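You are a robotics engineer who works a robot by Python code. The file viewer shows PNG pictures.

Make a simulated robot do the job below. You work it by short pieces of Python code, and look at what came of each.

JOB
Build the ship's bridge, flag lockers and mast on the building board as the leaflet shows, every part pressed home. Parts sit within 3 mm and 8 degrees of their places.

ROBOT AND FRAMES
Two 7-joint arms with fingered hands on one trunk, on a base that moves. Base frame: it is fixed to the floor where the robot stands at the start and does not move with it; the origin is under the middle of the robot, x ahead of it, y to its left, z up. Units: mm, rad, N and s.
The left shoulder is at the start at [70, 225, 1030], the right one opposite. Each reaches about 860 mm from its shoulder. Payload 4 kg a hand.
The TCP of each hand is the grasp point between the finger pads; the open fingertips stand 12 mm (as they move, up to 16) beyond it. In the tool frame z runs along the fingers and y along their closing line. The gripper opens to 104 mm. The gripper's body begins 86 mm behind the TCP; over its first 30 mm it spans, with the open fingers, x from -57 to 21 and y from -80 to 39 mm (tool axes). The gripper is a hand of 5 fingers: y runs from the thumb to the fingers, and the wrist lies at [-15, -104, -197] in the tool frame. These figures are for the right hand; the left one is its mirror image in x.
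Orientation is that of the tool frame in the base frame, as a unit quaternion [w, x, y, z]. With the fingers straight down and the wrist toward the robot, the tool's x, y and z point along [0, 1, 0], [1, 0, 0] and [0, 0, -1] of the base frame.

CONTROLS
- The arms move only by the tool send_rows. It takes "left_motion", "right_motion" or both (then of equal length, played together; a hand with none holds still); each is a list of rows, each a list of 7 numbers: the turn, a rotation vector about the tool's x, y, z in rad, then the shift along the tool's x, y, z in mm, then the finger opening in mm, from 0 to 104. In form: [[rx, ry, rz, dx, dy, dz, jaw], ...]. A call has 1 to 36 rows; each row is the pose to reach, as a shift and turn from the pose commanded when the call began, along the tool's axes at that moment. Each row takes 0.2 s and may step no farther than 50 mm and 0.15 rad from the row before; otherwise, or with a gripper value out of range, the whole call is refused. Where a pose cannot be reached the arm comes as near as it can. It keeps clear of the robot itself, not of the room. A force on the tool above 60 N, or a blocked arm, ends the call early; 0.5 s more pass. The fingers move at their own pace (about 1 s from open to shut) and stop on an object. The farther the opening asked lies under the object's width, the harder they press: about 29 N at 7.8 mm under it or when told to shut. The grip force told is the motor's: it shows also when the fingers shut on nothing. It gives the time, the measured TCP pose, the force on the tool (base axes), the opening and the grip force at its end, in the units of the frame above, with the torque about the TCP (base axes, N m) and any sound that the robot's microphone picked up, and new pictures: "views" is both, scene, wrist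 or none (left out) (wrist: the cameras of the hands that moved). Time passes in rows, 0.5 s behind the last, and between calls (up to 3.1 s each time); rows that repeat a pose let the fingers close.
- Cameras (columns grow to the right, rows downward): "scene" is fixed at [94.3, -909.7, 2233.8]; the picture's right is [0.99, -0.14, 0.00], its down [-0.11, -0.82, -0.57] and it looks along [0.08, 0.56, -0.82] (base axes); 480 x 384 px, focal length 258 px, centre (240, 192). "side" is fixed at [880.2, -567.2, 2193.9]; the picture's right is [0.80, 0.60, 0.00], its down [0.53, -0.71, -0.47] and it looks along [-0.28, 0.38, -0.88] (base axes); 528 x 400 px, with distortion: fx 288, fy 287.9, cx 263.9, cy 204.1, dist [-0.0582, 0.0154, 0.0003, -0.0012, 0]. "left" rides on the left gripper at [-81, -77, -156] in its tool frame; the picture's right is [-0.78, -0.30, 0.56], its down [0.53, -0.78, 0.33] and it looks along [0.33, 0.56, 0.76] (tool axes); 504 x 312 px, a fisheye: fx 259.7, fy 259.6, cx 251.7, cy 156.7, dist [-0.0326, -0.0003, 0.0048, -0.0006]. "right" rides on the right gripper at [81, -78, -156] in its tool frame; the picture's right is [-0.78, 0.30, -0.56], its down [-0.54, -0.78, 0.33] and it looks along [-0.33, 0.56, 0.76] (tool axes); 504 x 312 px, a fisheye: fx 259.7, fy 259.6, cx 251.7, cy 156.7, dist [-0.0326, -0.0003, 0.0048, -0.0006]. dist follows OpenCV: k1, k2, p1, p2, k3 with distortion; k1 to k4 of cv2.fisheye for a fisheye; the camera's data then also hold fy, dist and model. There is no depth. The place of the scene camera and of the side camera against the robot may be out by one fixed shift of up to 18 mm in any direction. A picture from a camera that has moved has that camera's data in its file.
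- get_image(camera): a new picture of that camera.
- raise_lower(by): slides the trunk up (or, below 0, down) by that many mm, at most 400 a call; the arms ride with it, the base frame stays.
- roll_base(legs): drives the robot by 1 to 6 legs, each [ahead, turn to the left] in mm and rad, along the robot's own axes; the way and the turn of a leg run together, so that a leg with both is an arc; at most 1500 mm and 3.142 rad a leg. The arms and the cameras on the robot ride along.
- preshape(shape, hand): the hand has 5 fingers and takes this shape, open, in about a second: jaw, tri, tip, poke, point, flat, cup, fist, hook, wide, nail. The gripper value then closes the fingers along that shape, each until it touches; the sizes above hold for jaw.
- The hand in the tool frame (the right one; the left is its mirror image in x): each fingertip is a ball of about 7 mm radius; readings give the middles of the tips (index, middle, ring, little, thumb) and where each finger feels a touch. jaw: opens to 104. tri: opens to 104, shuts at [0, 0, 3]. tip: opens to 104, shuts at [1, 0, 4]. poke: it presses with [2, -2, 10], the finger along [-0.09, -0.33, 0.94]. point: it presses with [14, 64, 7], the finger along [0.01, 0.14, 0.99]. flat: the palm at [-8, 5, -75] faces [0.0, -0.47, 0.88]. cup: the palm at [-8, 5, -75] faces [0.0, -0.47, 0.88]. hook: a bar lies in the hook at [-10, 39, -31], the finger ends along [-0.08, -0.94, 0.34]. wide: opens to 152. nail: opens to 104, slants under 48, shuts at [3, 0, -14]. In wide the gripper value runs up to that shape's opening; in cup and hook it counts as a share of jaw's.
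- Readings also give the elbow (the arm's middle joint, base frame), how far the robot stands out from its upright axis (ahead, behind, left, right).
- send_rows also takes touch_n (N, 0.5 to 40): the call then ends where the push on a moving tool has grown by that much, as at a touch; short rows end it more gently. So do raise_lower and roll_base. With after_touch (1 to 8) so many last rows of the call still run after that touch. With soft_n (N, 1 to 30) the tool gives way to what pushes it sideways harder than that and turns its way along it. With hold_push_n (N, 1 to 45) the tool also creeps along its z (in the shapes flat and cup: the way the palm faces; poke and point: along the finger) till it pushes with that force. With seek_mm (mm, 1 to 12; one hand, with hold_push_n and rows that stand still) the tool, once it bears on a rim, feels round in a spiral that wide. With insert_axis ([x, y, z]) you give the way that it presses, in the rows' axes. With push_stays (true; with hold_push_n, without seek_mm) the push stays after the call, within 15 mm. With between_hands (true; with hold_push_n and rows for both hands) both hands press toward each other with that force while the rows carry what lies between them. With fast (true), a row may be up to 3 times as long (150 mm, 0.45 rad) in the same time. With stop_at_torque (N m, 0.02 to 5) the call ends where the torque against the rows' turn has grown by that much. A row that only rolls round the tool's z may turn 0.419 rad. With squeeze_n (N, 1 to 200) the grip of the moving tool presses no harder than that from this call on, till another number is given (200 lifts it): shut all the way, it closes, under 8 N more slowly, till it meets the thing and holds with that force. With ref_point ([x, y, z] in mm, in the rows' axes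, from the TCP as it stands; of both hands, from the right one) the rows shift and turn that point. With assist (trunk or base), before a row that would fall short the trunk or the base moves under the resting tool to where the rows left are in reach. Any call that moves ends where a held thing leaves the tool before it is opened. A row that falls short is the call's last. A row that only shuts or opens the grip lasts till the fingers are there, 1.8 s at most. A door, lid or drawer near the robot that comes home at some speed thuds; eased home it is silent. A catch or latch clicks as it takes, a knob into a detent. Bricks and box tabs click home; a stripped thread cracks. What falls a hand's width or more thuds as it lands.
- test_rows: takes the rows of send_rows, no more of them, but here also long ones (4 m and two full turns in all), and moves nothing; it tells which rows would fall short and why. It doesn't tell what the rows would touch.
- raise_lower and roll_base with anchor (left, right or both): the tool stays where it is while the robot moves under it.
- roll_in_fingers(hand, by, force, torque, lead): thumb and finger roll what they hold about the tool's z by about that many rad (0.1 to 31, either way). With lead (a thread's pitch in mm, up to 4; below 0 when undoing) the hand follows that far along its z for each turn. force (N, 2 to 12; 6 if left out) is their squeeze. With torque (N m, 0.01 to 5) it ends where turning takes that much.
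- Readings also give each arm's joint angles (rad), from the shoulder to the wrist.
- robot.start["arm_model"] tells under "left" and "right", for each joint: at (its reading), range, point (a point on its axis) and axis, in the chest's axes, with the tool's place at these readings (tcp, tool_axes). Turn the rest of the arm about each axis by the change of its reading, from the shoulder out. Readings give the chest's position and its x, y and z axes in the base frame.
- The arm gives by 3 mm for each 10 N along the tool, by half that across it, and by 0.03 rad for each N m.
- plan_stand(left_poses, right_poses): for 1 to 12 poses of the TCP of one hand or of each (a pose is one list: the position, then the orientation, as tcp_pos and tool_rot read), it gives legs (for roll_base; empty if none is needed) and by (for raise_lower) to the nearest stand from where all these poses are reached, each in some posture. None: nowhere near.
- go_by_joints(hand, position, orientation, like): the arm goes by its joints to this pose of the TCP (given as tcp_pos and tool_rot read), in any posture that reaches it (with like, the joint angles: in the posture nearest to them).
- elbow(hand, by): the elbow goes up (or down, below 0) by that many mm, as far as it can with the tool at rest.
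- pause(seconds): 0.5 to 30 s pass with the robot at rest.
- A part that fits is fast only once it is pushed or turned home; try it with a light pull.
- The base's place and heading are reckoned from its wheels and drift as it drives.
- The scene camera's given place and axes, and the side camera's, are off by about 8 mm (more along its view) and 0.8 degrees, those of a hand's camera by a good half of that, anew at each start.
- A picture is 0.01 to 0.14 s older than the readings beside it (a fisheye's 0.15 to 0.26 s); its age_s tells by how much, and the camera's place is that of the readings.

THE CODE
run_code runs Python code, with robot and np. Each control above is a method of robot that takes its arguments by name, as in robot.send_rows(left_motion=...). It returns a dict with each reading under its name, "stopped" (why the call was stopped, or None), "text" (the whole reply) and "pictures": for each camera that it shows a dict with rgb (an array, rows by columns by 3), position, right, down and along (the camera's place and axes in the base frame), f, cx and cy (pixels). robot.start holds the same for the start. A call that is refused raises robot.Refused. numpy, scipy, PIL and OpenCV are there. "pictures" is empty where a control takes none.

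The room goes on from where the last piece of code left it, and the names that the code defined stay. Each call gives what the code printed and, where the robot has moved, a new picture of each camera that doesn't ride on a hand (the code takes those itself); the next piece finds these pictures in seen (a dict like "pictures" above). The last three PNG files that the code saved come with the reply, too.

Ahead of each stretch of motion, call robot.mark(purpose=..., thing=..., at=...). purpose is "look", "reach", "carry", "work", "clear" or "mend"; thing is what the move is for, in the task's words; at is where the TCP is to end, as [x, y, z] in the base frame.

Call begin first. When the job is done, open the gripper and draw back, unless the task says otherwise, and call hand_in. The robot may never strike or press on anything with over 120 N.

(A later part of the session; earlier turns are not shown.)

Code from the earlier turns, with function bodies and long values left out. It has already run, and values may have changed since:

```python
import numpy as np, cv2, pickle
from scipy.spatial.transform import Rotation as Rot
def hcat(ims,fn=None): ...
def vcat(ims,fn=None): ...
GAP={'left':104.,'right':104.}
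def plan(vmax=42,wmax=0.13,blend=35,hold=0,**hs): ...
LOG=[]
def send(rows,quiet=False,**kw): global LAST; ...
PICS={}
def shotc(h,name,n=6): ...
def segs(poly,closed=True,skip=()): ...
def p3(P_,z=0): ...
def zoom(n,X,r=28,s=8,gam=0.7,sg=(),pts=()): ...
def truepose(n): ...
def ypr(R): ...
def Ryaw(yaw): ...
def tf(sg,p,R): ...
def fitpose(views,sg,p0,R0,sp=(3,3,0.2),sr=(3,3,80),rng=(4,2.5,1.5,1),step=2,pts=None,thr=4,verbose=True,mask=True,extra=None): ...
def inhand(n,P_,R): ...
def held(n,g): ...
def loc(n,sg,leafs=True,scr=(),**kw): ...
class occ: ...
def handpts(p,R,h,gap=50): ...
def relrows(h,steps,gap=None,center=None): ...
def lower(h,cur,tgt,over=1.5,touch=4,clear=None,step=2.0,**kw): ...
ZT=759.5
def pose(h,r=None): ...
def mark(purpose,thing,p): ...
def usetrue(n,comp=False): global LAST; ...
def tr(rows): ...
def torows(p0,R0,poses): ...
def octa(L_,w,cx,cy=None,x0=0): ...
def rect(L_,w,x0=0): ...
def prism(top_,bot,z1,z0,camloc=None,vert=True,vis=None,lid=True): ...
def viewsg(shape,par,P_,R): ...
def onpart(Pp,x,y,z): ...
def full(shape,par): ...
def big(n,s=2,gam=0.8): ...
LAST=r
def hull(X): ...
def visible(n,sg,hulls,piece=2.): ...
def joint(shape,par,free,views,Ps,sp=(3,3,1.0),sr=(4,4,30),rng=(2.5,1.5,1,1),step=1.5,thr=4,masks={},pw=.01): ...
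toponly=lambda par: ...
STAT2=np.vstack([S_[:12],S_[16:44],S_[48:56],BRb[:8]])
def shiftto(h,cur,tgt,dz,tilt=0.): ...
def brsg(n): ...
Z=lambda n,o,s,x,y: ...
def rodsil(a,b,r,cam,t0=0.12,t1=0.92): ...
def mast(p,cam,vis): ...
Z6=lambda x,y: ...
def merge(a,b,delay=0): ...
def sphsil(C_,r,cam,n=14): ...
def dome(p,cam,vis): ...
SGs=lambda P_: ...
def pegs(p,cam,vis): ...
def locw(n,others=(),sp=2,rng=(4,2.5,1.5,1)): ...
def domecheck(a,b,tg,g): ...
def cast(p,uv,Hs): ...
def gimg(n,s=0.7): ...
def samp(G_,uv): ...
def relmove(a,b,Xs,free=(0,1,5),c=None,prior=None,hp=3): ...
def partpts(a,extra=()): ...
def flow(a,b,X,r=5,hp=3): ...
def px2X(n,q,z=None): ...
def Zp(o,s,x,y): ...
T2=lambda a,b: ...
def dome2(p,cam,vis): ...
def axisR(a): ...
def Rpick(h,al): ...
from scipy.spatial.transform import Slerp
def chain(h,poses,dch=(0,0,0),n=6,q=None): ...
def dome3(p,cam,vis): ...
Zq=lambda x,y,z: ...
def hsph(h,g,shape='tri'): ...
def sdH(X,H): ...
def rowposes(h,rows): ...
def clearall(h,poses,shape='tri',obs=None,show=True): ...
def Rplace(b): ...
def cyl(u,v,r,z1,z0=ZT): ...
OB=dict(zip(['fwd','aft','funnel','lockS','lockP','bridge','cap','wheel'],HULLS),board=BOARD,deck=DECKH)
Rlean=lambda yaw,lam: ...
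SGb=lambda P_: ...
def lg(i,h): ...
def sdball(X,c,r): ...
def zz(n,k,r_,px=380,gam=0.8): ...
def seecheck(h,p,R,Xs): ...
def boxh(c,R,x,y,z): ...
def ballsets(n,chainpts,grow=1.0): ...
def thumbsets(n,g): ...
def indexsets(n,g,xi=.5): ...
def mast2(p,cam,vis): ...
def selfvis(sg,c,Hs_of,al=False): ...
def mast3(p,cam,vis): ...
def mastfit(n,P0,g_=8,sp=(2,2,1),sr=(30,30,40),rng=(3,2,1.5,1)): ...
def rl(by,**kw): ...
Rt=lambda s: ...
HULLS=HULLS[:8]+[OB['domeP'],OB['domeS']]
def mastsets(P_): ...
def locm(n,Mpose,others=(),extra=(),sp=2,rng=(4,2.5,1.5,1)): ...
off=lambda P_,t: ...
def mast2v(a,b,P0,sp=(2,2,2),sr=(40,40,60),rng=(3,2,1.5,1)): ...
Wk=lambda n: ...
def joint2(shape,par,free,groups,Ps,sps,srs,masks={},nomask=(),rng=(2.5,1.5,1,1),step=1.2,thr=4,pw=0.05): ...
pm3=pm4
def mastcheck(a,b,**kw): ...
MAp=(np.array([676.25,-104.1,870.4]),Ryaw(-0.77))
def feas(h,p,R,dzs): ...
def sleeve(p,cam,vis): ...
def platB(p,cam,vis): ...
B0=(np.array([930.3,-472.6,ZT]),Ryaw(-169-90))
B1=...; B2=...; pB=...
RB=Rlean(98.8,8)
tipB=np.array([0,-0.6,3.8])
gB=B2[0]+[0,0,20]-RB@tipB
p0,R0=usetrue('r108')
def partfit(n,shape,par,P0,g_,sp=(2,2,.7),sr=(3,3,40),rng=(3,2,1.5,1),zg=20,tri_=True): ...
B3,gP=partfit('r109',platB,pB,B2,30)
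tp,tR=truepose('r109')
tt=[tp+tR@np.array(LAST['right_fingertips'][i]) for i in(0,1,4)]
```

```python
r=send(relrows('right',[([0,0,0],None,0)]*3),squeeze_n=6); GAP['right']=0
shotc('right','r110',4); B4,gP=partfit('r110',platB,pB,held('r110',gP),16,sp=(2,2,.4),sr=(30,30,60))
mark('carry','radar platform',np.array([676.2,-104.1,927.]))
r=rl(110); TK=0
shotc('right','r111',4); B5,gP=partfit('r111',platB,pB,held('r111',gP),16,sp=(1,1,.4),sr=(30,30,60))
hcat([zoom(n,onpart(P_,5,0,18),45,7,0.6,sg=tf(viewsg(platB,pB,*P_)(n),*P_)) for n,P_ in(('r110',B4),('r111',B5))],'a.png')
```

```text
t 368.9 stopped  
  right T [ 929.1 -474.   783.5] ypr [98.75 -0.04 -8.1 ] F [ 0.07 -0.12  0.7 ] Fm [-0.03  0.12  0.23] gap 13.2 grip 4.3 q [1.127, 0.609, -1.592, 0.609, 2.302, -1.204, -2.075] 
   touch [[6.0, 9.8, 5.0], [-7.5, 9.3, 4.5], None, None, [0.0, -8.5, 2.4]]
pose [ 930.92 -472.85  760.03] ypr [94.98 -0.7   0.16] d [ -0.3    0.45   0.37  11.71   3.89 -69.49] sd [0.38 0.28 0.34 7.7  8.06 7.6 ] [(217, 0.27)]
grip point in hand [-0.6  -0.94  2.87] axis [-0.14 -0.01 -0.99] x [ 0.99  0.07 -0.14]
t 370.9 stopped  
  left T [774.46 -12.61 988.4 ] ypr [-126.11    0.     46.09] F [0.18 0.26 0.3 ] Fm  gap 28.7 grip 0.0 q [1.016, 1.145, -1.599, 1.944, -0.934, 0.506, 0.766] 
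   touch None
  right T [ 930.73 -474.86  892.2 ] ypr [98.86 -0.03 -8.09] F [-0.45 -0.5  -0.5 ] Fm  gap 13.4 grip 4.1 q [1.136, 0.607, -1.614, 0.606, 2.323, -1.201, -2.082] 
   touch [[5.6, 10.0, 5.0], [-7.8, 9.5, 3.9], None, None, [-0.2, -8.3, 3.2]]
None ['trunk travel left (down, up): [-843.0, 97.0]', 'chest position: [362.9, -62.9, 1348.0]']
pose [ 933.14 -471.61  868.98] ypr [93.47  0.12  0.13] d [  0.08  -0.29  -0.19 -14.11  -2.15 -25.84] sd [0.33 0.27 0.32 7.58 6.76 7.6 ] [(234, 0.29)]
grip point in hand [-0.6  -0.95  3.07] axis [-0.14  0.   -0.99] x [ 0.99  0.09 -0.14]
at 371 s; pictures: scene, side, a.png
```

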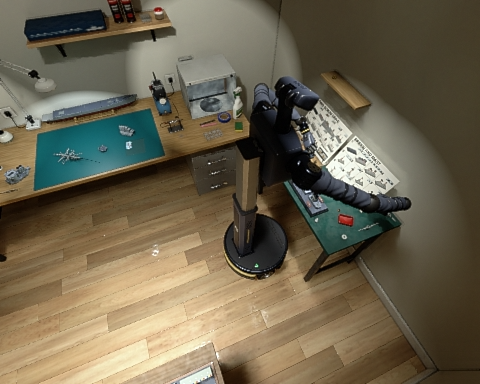

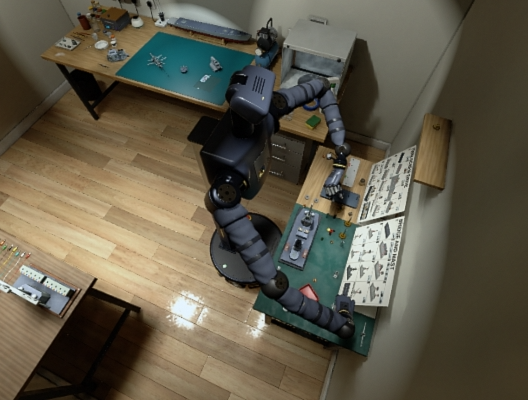

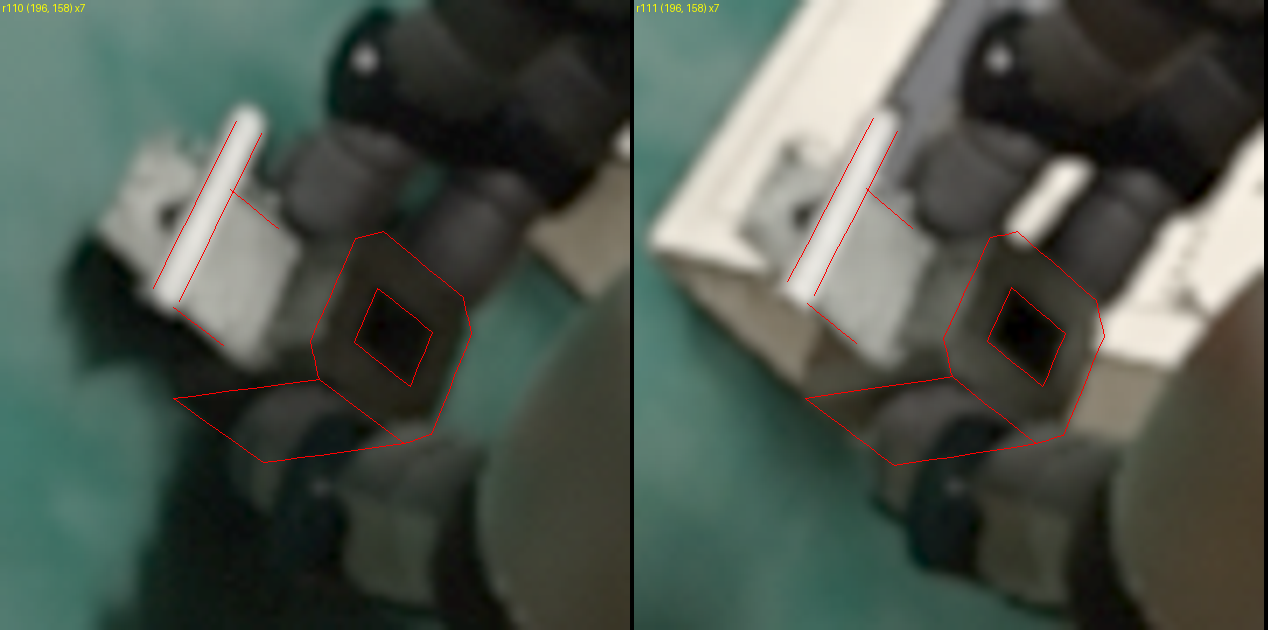

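```python
PTOP=np.array([676.15,-104.1,1018.0]); Rship=Ryaw(-0.77)
Rq=Rship@gP[1].T; hp=PTOP+[0,0,11]-Rq@gP[0]; print(hp,ypr(Rq))
p0,R0=pose('right'); Rm=Slerp([0,1],Rot.from_matrix([R0,Rq]))
rows=plan(right=[(np.array([860,-400,985.]),Rm(.18).as_matrix(),0),(np.array([745,-220,1068.]),Rm(.68).as_matrix(),0),(hp+[4,-10,16],Rq,0),(hp,Rq,0)],hold=2,blend=25,vmax=38,wmax=.13)
clearall('right',rowposes('right',rows),'tri',obs=OB); ok=tr(rows)
```

```text
[ 677.01 -103.   1051.95] [ 4.55 -0.21 -8.1 ]
[ 920. -463.  906.] [ 0.14  0.02 -0.99] 0 (134, 'table', [9, 11, 4])
[ 903. -445.  929.] [ 0.14  0.01 -0.99] 0 (143, 'board', [9, 11, 4])
[ 883. -425.  954.] [ 0.14 -0.01 -0.99] 0 (148, 'deck', [9, 11, 4])
[ 864. -405.  979.] [ 0.14 -0.02 -0.99] 0 (165, 'aft', [10, 23, -10])
[ 846. -378.  995.] [ 0.14 -0.03 -0.99] 0 (165, 'funnel', [10, 38, -32])
[ 828. -350. 1008.] [ 0.13 -0.05 -0.99] 0 (150, 'funnel', [9, 15, -1])
[ 810. -322. 1021.] [ 0.13 -0.07 -0.99] 0 (149, 'post', [12, 46, -76])
[ 792. -294. 1034.] [ 0.12 -0.08 -0.99] 0 (121, 'post', [12, 46, -76])
[ 775. -266. 1047.] [ 0.1  -0.1  -0.99] 0 (99, 'post', [12, 46, -76])
[ 756. -238. 1060.] [ 0.09 -0.11 -0.99] 0 (88, 'post', [10, 33, -25])
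[ 739. -211. 1068.] [ 0.08 -0.12 -0.99] 0 (70, 'post', [10, 28, -17])
[ 724. -184. 1068.] [ 0.06 -0.13 -0.99] 0 (50, 'post', [10, 19, -5])
[ 708. -159. 1068.] [ 0.05 -0.13 -0.99] 0 (37, 'post', [9, 11, 4])
[ 692. -132. 1068.] [ 0.03 -0.14 -0.99] 0 (37, 'post', [9, 11, 4])
[ 681. -112. 1064.] [ 0.02 -0.14 -0.99] 0 (34, 'post', [9, 11, 4])
[ 677. -103. 1052.] [ 0.01 -0.14 -0.99] 0 (21, 'post', [9, 11, 4])
[ 677. -103. 1052.] [ 0.01 -0.14 -0.99] 0 (21, 'post', [9, 11, 4])
[ 677. -103. 1052.] [ 0.01 -0.14 -0.99] 0 (21, 'post', [9, 11, 4])
18 rows; every row is in reach
at 371 s; pictures: scene, side
```

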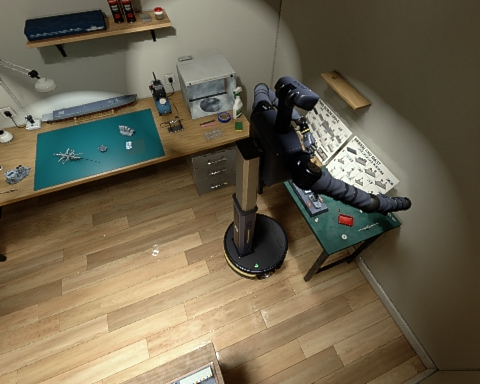

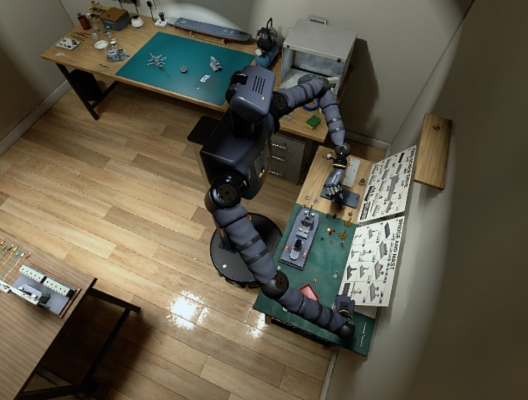

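```python
r=send(rows); shotc('right','r112',4); shotc('left','l95',4)
big('r112',2).save('a.png'); zoom('l95',PTOP+[0,0,20],50,8,0.6).save('b.png')
```

```text
t 374.8 stopped  
  right T [ 678.33 -102.14 1052.6 ] ypr [ 4.39  0.1  -8.21] F [ 0.03  0.1  -0.4 ] Fm [-0.02 -0.19 -0.13] gap 14.6 grip 3.8 q [1.379, 0.0, -1.789, 2.121, 0.77, -1.897, 1.953] 
   touch [[5.9, 9.9, 5.0], [-7.4, 8.8, 4.1], None, None, [-0.2, -10.4, 2.7]]
at 375 s; pictures: scene, side, a.png, b.png
```

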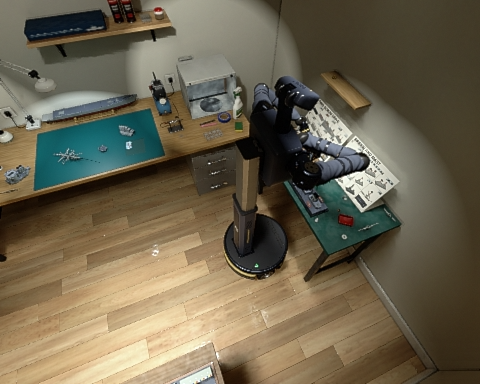

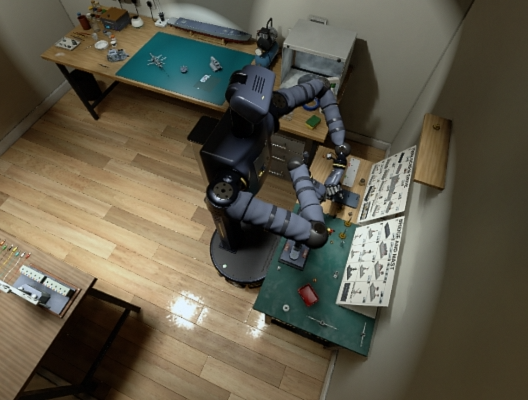

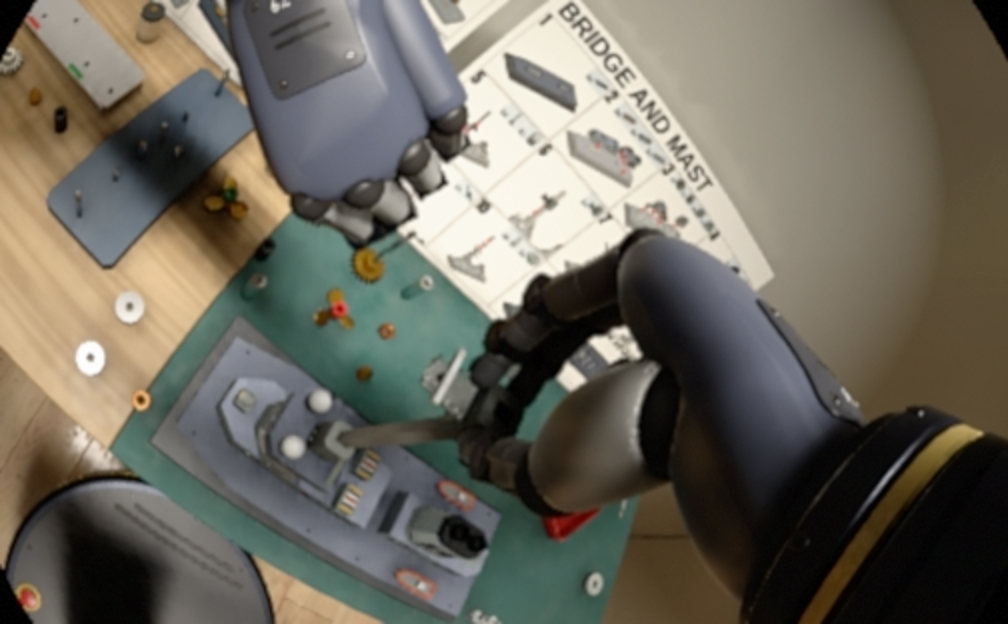

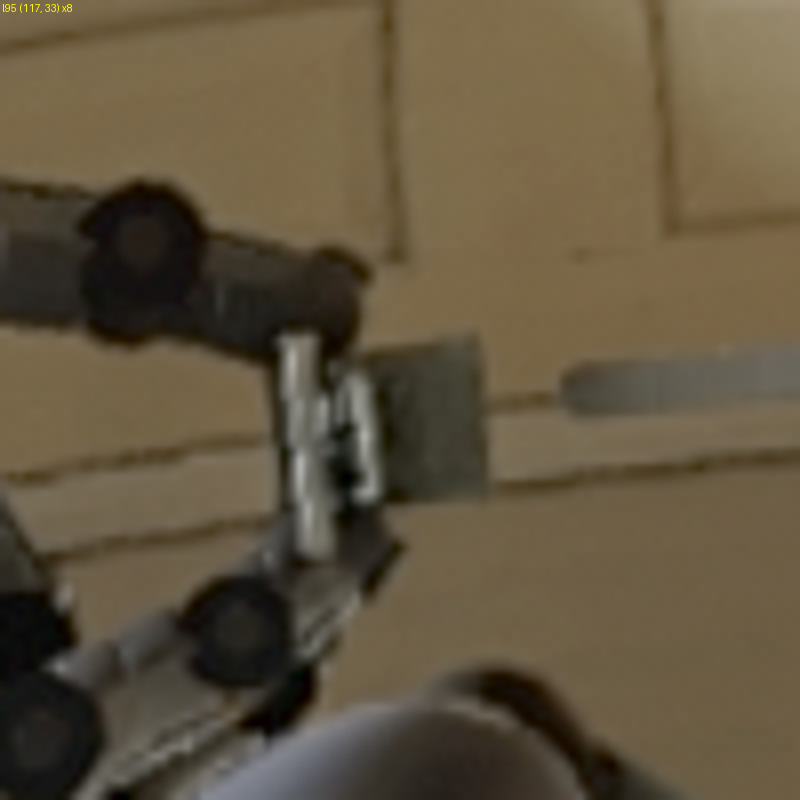

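```python
MAp=(np.array([676.18,-104.1,870.9]),Ryaw(-0.77)); ONMAST=[]   # point sets of parts that sit on the post
def bbox(shape,par,P_,grow=1.0):
    A=np.array(full(shape,par)).reshape(-1,3); lo,hi=A.min(0)-grow,A.max(0)+grow; lo[2]=min(lo[2],-grow)
    return np.array([P_[0]+P_[1]@[x,y,z] for x in(lo[0],hi[0]) for y in(lo[1],hi[1]) for z in(lo[2],hi[2])])
def handsets(n):
    g=max(PICS[n]['gap'],8); return thumbsets(n,g)+indexsets(n,g,9)+ballsets(n,[((-9,g/2+7,4),7.5),((-9.5,g*.42+22,-11),8),((-10,g*.25+39,-35),9),((-10,47,-80),12)])+list(handpts(*truepose(n),PICS[n]['hand'],g))[:0]
def loctop(n,other,hide=(),sp=2,rng=(4,2.5,1.5,1)):
    ms=tf(viewsg(mast3,pm3,*MAp)(n),*MAp); ms=visible(n,ms,HULLS[-2:]+[hull(s) for s in ONMAST])
    sg=np.vstack([visible(n,STAT2,HULLS+[hull(s) for s in mastsets(MAp)+ONMAST]),ms])
    with occ(n,*handpts(*truepose(other),PICS[other]['hand'],PICS[other]['gap']),*hide): loc(n,sg,True,sp=sp,rng=rng)
def topcheck(a,b,shape,par,g,zs=None,sp=(1,1,1),sr=(25,25,30),lsp=2,r=(45,34),s=(7,9),wide=False,gam=.6,shoot=True,hidefn=None):
    if shoot: shotc('right',a,4); shotc('left',b,4)
    rg=(5,3,2,1) if lsp>2 else (3,2,1.5,1); hf=hidefn or (lambda P_:[bbox(shape,par,P_)])
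    loctop(a,b,hf(held(a,g)),lsp,rg); H_=held(a,g); loctop(b,a,hf(H_),lsp,rg); tg=(PTOP,Rship); print('held',off(H_,tg))
    with occ(a,*thumbsets(a,PICS[a]['gap'])):
        with occ(b,*handsets(a)[:1],*handsets(a)[3:4]): P_=fitpose([a,b],viewsg(shape,par,*H_),*H_,sp=sp,sr=sr,rng=(2.5,1.5,1,1),step=.8,mask=False,thr=3)
    print('part to post top',off(P_,tg),'in hand',inhand(a,*P_)[0]-g[0])
    with occ(a,*hf(P_),*thumbsets(a,PICS[a]['gap']),*ONMAST):
        with occ(b,*hf(P_),*handsets(a),*ONMAST): M_=fitpose([a,b],viewsg(mast3,pm3,*MAp),*MAp,sp=(.5,.5,.5),sr=(10,10,10),rng=(2,1.5,1),step=1.2,mask=False,verbose=False)
    zc=P_[0][2]-MAp[0][2]; print('post seen at that height',np.round(onpart(M_,0,0,zc)-onpart(MAp,0,0,zc),2),'tilt',off(M_,MAp)[1])
    X=P_[0]+[0,0,8]
    vcat([hcat([zoom(m,X,r_,s_,gam,sg=np.vstack([tf(viewsg(shape,par,*P_)(m),*P_),tf(viewsg(mast3,pm3,*M_)(m),*M_)]) if o else ()) for m,r_,s_ in zip((a,b),r,s)]) for o in(1,0)],'a.png')
    return P_
Bh=topcheck('r112','l95',platB,pB,gP,lsp=3,shoot=False)
```

```text
loc r112 leaf 10 screws 6 edges 328 0.2 shift [-1.04 -1.08 -0.88] [ 0.54  0.33 -0.66] tcp true [ 678.48 -100.91 1052.55] read [ 678.33 -102.14 1052.6 ] [ 679.66  -99.86 1053.51]
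loc l95 leaf 14 screws 8 edges 302 0.23 shift [-1.56 -0.66 -0.35] [ 1.49 -1.06  1.14] tcp true [772.22 -12.7  989.65] read [774.13 -12.32 988.9 ] [773.52 -12.23 990.16]
held (array([ 1.4 ,  2.04, 11.6 ]), array([-0.16,  0.18, -0.27]))
pose [ 677.12 -101.73 1028.97] ypr [-2.09  0.45  0.41] d [ -0.43   0.33  -0.63  10.12   4.59 -18.22] sd [0.12 0.11 0.07 3.59 5.55 6.83] [(206, 0.25), (129, 0.34)]
part to post top (array([ 0.97,  2.37, 10.97]), array([ 0.42,  0.44, -1.32])) in hand [ 0.45 -0.41  0.57]
post seen at that height [ 0.13 -0.43 -0.27] tilt [ 0.11 -0.   -0.5 ]
at 375 s; pictures: a.png
```

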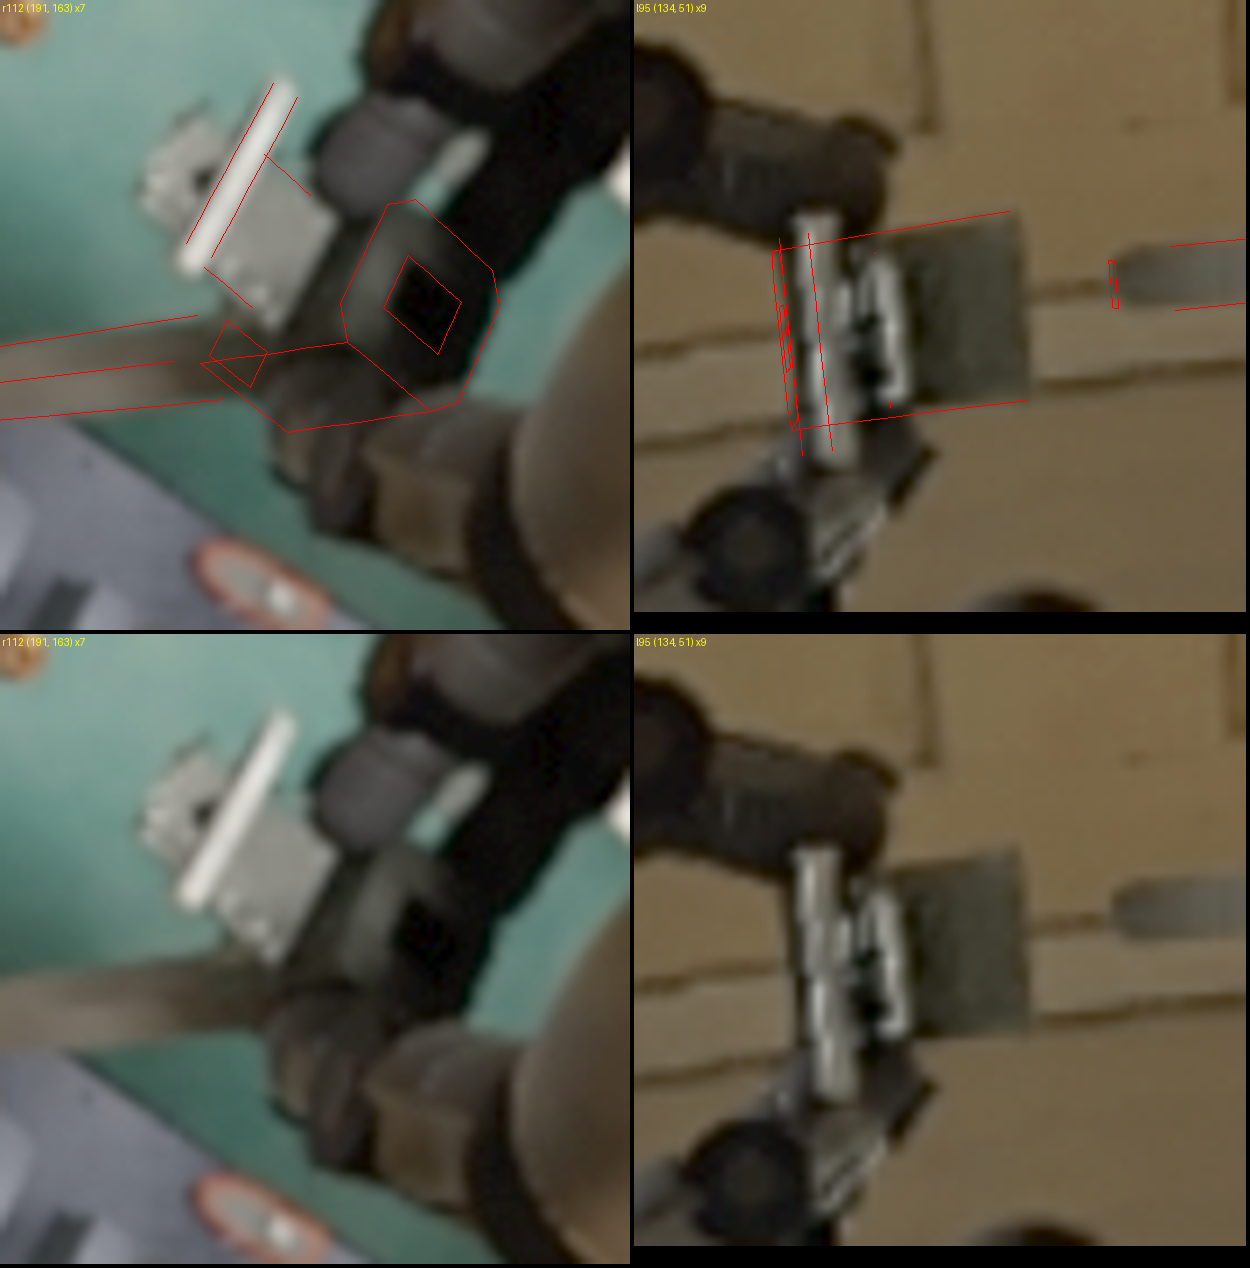

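```python
def platB(p,cam,vis):
    v0,c=(None,np.array([100,100,300.]) if cam is None else cam) if vis is None else vis
    sg,v0=sleeve(p,cam,v0); H=p[0]; low=c[2]<0.3*np.hypot(c[0],c[1])
    sg=[np.array(s) for s in sg]
    if low: sg=[s for s in sg if s[:,2].max()<.1]+[np.array([s[s[:,2].argmin()],s[s[:,2].argmin()]*.55+s[s[:,2].argmax()]*.45]) for s in sg if np.ptp(s[:,2])>5]
    else: sg=[s for s in sg if s[:,2].min()>H-.1 or s[:,0].max()<8.5]
    xr,zr,yr,rr,zp,wp=p[8:14]
    sg+=rodsil((xr,-yr,zr),(xr,yr,zr),rr,c,t0=.05,t1=.95)
    return sg,(v0,c)
pB[9]=21; mk_={'r112':thumbsets('r112',14),'l95':handsets('r112')[:1]+handsets('r112')[3:4],'r109':thumbsets('r109',30)}
pB,(B1,B2,B3,Bh)=joint2(platB,pB,[0,1,2,3,4,5,6,7,8,9,11],[['r107','l93','r16'],['r108'],['r109'],['r112','l95']],[B1,B2,B3,Bh],[(2,2,.2),(2,2,.7),(2,2,.7),(1,1,1)],[(1,1,60),(1,1,60),(1,1,60),(25,25,30)],masks=mk_,nomask=('r112','l95','r109'),rng=(2,1.5,1,1),step=.8,thr=3)
print(off(Bh,(PTOP,Rship))); gP=inhand('r112',*Bh)
Bh=topcheck('r112','l95',platB,pB,gP,shoot=False)
```

```text
par [26.09 18.99 18.82  2.7  19.09 20.08  9.09  7.29 24.81 21.59 12.    1.43 14.5   7.83] [(153, 0.12), (83, 0.23), (152, 0.14), (184, 0.13), (228, 0.19), (186, 0.17), (104, 0.2)]
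(array([ 1.13,  1.56, 10.13]), array([-0.67,  0.23, -1.71]))
loc r112 leaf 10 screws 6 edges 327 0.2 shift [-1.08 -1.08 -0.91] [ 0.53  0.27 -0.62] tcp true [ 678.46 -100.91 1052.53] read [ 678.33 -102.14 1052.6 ] [ 679.66  -99.86 1053.51]
loc l95 leaf 14 screws 8 edges 301 0.23 shift [-1.56 -0.66 -0.33] [ 1.54 -1.04  1.15] tcp true [772.21 -12.71 989.65] read [774.13 -12.32 988.9 ] [773.52 -12.23 990.16]
held (array([ 1.11,  1.55, 10.11]), array([-0.67,  0.23, -1.71]))
pose [ 677.28 -102.52 1028.13] ypr [-2.51  0.1  -0.64] d [ 0.01  0.03  0.02  0.4  -1.85 -0.47] sd [0.11 0.1  0.1  4.49 5.13 7.4 ] [(188, 0.17), (105, 0.21)]
part to post top (array([ 1.13,  1.58, 10.13]), array([-0.64,  0.12, -1.73])) in hand [ 0.02  0.01 -0.03]
post seen at that height [ 0.13 -0.46 -0.28] tilt [ 0.12  0.   -0.5 ]
at 375 s; pictures: a.png
```

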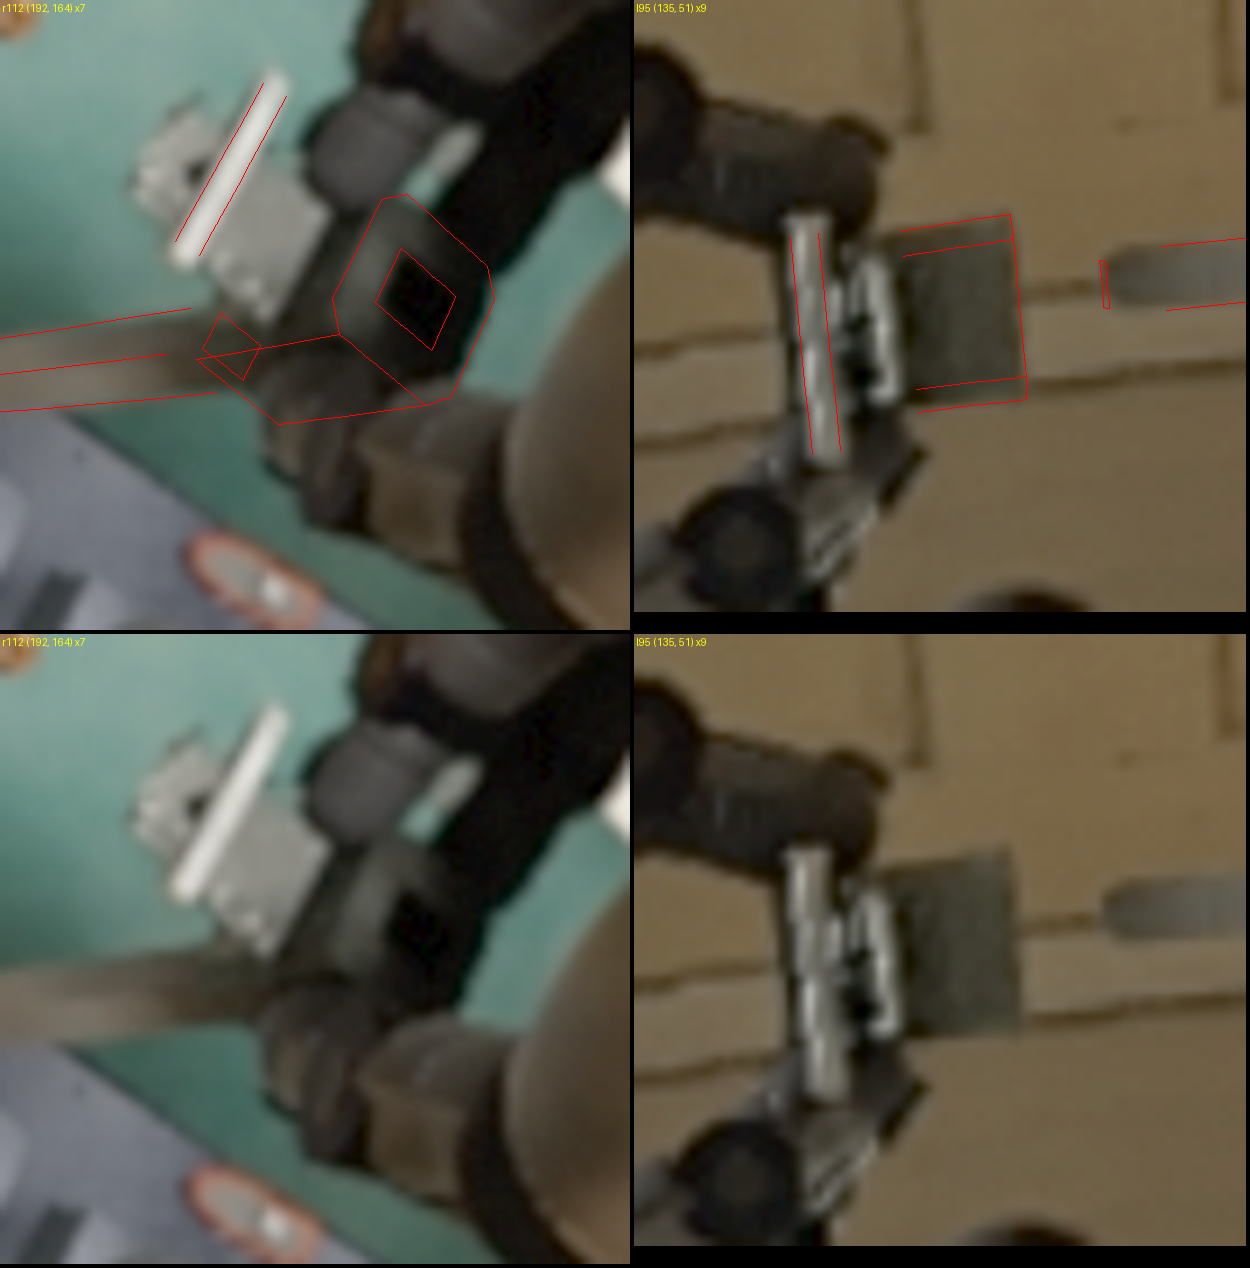

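```python
import inspect
print(pose('right'), GAP)
print(Bh, gP, pB)
Bh=topcheck('r113','l96',platB,pB,gP)
print(LOG[-1])
```

```text
(array([ 678.33, -102.14, 1052.6 ]), array([[-0.08,  1.  ,  0.01],
       [ 0.99,  0.08, -0.14],
       [-0.14, -0.  , -0.99]])) {'left': 30.0, 'right': 0.0}
(array([ 677.28, -102.52, 1028.13]), array([[ 0.04, -1.  ,  0.  ],
       [ 1.  ,  0.04,  0.01],
       [-0.01,  0.  ,  1.  ]])) (array([ 1.97, -1.33, 24.39]), array([[ 0.98,  0.12, -0.13],
       [ 0.12, -0.99,  0.01],
       [-0.13, -0.02, -0.99]])) [26.09 18.99 18.82  2.7  19.09 20.08  9.09  7.29 24.81 21.59 12.    1.43 14.5   7.83]
loc r113 leaf 10 screws 6 edges 330 0.2 shift [-1.02 -1.14 -0.81] [ 0.73  0.42 -0.6 ] tcp true [ 678.5  -100.94 1052.59] read [ 678.33 -102.14 1052.6 ] [ 679.66  -99.86 1053.51]
loc l96 leaf 14 screws 8 edges 303 0.23 shift [-1.59 -0.66 -0.39] [ 1.41 -1.11  1.23] tcp true [772.2  -12.7  989.63] read [774.13 -12.32 988.9 ] [773.52 -12.23 990.16]
held (array([ 1.15,  1.53, 10.18]), array([-0.65,  0.23, -1.71]))
pose [ 677.3  -102.6  1028.12] ypr [-2.38  0.24 -0.65] d [-0.   -0.02 -0.05  0.19  0.46  1.77] sd [0.11 0.1  0.1  4.45 5.17 7.3 ] [(187, 0.17), (107, 0.21)]
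part to post top (array([ 1.15,  1.5 , 10.12]), array([-0.64,  0.26, -1.6 ])) in hand [-0.02 -0.    0.05]
post seen at that height [ 0.15 -0.59 -0.3 ] tilt [ 0.17  0.01 -0.43]
time: 374.8
left_tcp_pos: [749.6, 190.9, 988.9]
left_tool_rot: [0.071, 0.906, -0.166, 0.384]
left_contact_force: [0.3, -0.1, 0.2]
left_mean force: [-0.13, 0.07, -0.05]
left_moment: [0.01, -0.04, 0.02]
left_finger_gap: 28.7
left_grip_force: 0.0
left_shape: tip
left_fingertips: [[0.3, 21.9, 3.9], [7.7, -2.7, -48.1], [25.0, -6.7, -56.1], [36.0, -8.0, -62.1], [0.0, -23.3, 2.8]]
left_joint angles: [1.014, 1.143, -1.599, 1.943, -0.93, 0.504, 0.763]
left_elbow: [425.1, 487.1, 1269.7]
right_tcp_pos: [680.7, 79.1, 1052.6]
right_tool_rot: [0.058, 0.575, 0.815, -0.042]
right_contact_force: [0.0, 0.1, -0.4]
right_mean force: [0.03, -0.19, -0.13]
right_moment: [0.0, 0.05, 0.01]
right_finger_gap: 14.6
right_grip_force: 3.8
right_shape: tri
right_fingertips: [[7.7, 13.9, 4.2], [-9.2, 14.3, 3.7], [-25.3, -4.6, -64.9], [-36.6, -5.7, -68.7], [0.8, -14.8, 3.3]]
right_touch: [[5.9, 9.9, 5.0], [-7.4, 8.8, 4.1], -, -, [-0.2, -10.4, 2.7]]
right_joint angles: [1.379, 0.0, -1.789, 2.121, 0.77, -1.897, 1.953]
right_elbow: [795.6, -160.6, 1284.8]
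right joints allow a turn about the tool's z of: [1.047, -4.712]
trunk travel left (down, up): [-843.0, 97.0]
robot x, y, heading: [362.6, -62.7, 0.262]
stands out: [467.0, 270.0, 586.0, 308.0]
chest position: [361.6, -61.6, 1349.3]
chest axes: [[0.9674, 0.2532, -0.0001], [-0.2532, 0.9674, -0.0002], [0.0001, 0.0002, 1.0]]
at 375 s; pictures: a.png
```

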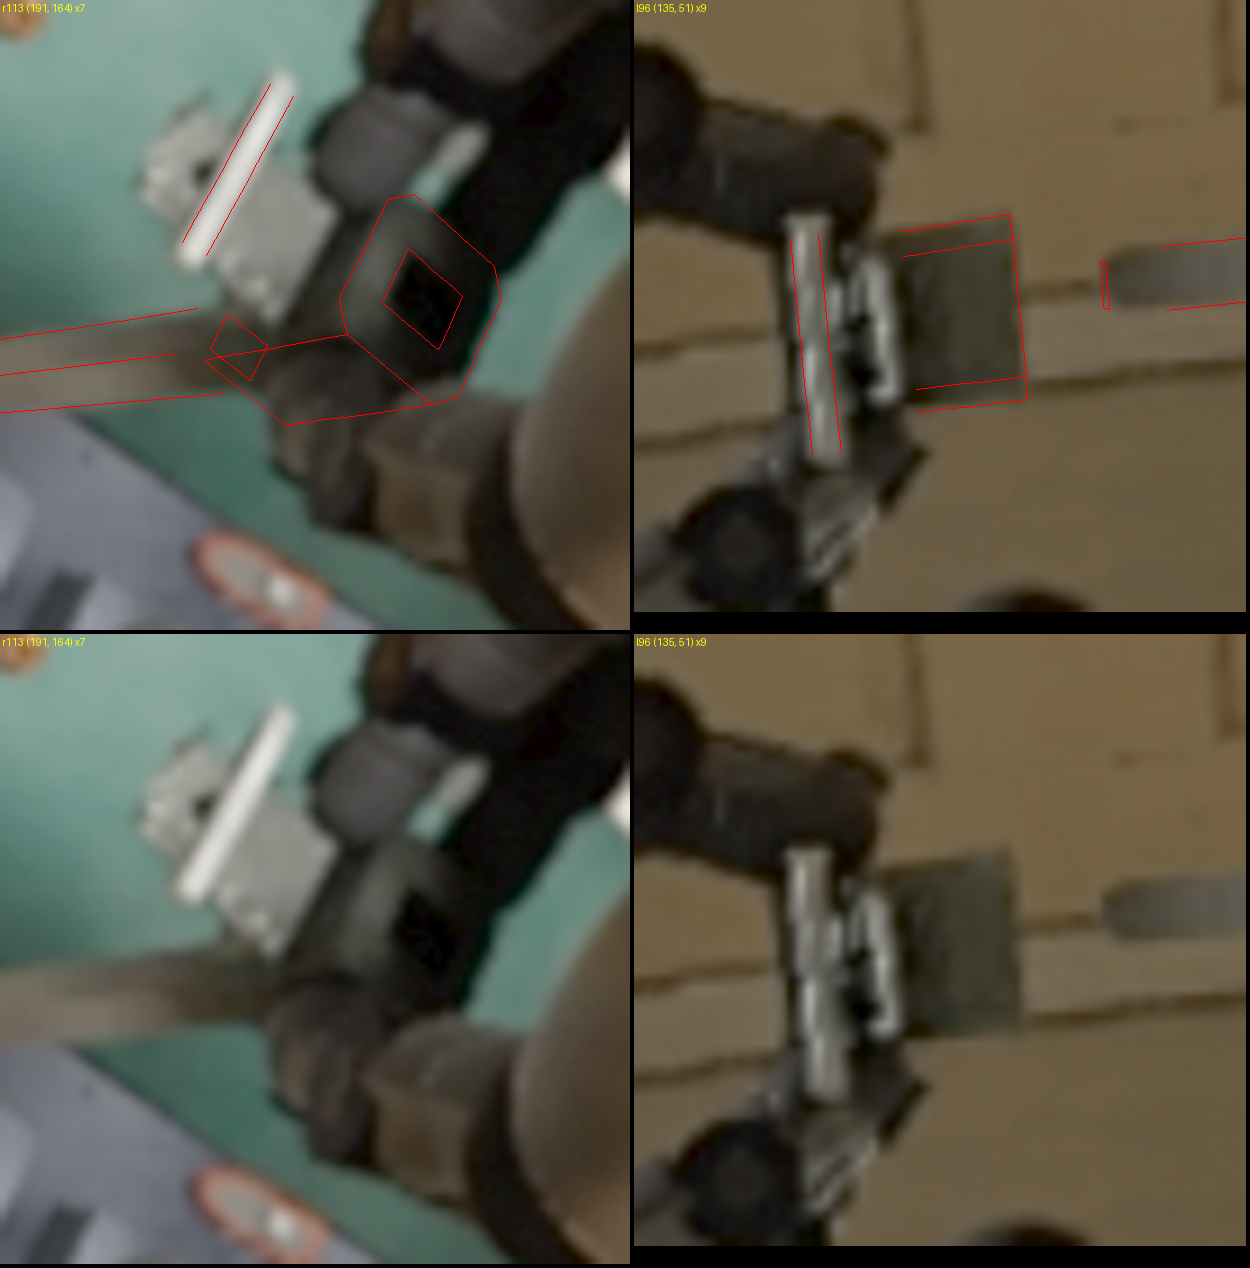

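```python
usetrue('r113')
mark('carry','larger radar platform',pose('right')[0]+[-1,-2,-7])
r=shiftto('right',Bh,(PTOP+[0.1,-0.4,0],Rship),3,tilt=1)
Bh=topcheck('r114','l97',platB,pB,gP)
```

```text
true r113 [ 678.5  -100.94 1052.59] [ 4.27 -0.02 -8.23]
shift [-1.05 -1.9  -7.12] turn [ 0.64 -0.26  1.6 ]
t 375.9 stopped  
  right T [ 678.15 -101.26 1047.5 ] ypr [ 5.66 -0.4  -7.66] F [ 0.35 -0.61 -0.4 ] Fm [ 0.24 -0.4   0.19] gap 13.5 grip 4.4 q [1.374, 0.016, -1.812, 2.136, 0.737, -1.873, 1.95] 
   touch [[5.2, 8.9, 4.7], [-7.6, 9.0, 4.0], None, None, [0.0, -9.7, 4.4]]
loc r114 leaf 12 screws 6 edges 331 0.19 shift [-0.77 -0.1  -1.09] [-1.74 -0.64  0.8 ] tcp true [ 677.54 -102.4  1046.26] read [ 678.15 -101.26 1047.5 ] [ 678.14 -102.11 1047.14]
loc l97 leaf 14 screws 8 edges 291 0.24 shift [-1.69 -0.54 -0.37] [ 1.61 -0.59  1.24] tcp true [772.14 -12.61 989.67] read [774.13 -12.32 988.9 ] [773.57 -12.27 990.26]
held (array([0.35, 0.31, 3.82]), array([ 0.  , -0.05, -0.3 ]))
pose [ 676.53 -103.52 1022.26] ypr [-1.72  0.5   0.68] d [  0.03   0.26   0.44  12.11   9.33 -11.55] sd [0.1  0.11 0.1  4.65 4.48 7.31] [(197, 0.18), (125, 0.26)]
part to post top (array([0.38, 0.58, 4.26]), array([ 0.69,  0.48, -0.96])) in hand [ 0.2   0.06 -0.47]
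post seen at that height [ 0.09 -0.32 -0.13] tilt [ 0.09 -0.02 -0.55]
at 376 s; pictures: scene, side, a.png
```

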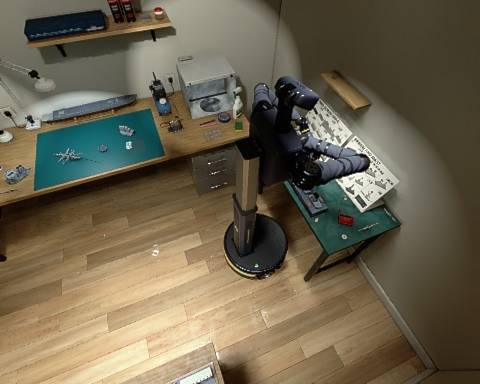

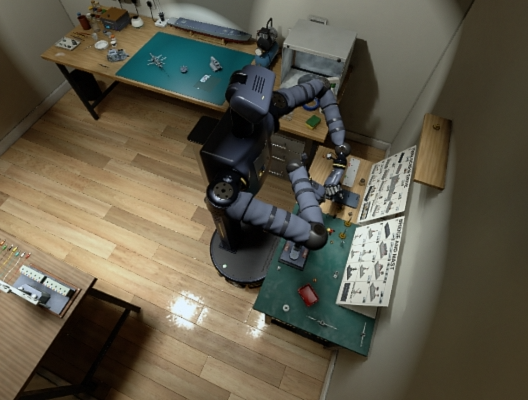

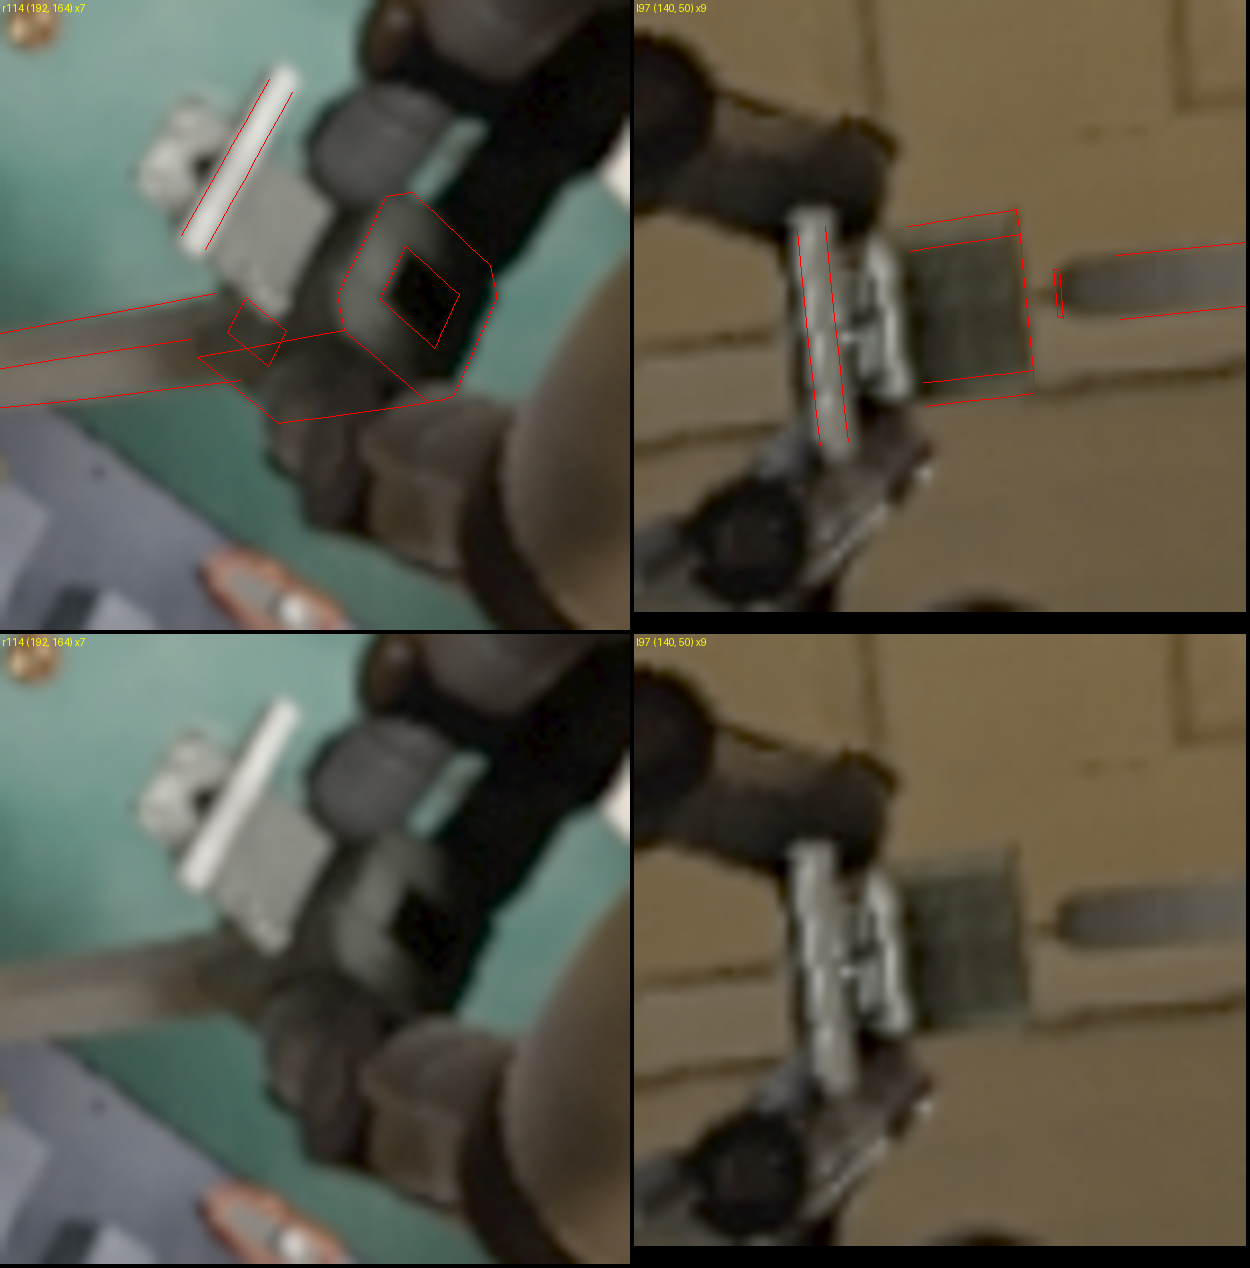

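```python
usetrue('r114')
mark('carry','larger radar platform',pose('right')[0]+[0,0,-92])
r=lower('right',Bh,(PTOP+[0.1,-0.3,0],Bh[1]),over=14,touch=1.6,clear=2.0,step=2.0)
Bh=topcheck('r115','l98',platB,pB,gP)
```

```text
true r114 [ 677.54 -102.4  1046.26] [ 5.68 -0.36 -7.6 ]
shift [-0.28 -0.88 -4.26] turn [0. 0. 0.]
t 378.4 stopped  
  right T [ 677.42 -103.55 1028.3 ] ypr [ 5.56 -0.32 -7.72] F [ 0.25 -0.59 -0.2 ] Fm  gap 13.4 grip 4.2 q [1.342, 0.017, -1.855, 2.117, 0.689, -1.848, 1.958] 
   touch [[6.2, 10.3, 5.4], [-7.3, 8.8, 4.7], None, None, [-0.1, -10.0, 3.5]]
loc r115 leaf 9 screws 5 edges 324 0.2 shift [-0.89 -0.2   1.88] [-1.42 -0.22  2.86] tcp true [ 677.01 -103.29 1029.77] read [ 677.42 -103.55 1028.3 ] [ 677.6  -103.13 1027.74]
loc l98 leaf 14 screws 8 edges 286 0.24 shift [-1.37 -0.43 -0.25] [ 1.47 -0.29  0.87] tcp true [772.3  -12.51 989.77] read [774.27 -11.42 989.1 ] [773.5  -12.24 990.24]
held (array([ -0.18,  -0.58, -12.67]), array([-0.02, -0.06, -0.31]))
pose [ 676.23 -103.6  1005.88] ypr [-0.53 -0.23  2.95] d [ 0.26  1.08  0.55 51.78 -3.7   9.81] sd [0.1  0.11 0.1  4.25 4.63 7.03] [(205, 0.18), (107, 0.24)]
part to post top (array([  0.08,   0.5 , -12.12]), array([ 2.95, -0.26,  0.25])) in hand [ 0.97  0.37 -0.68]
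post seen at that height [ 0.32 -0.62  0.01] tilt [0.24 0.11 0.14]
at 378 s; pictures: scene, side, a.png
```

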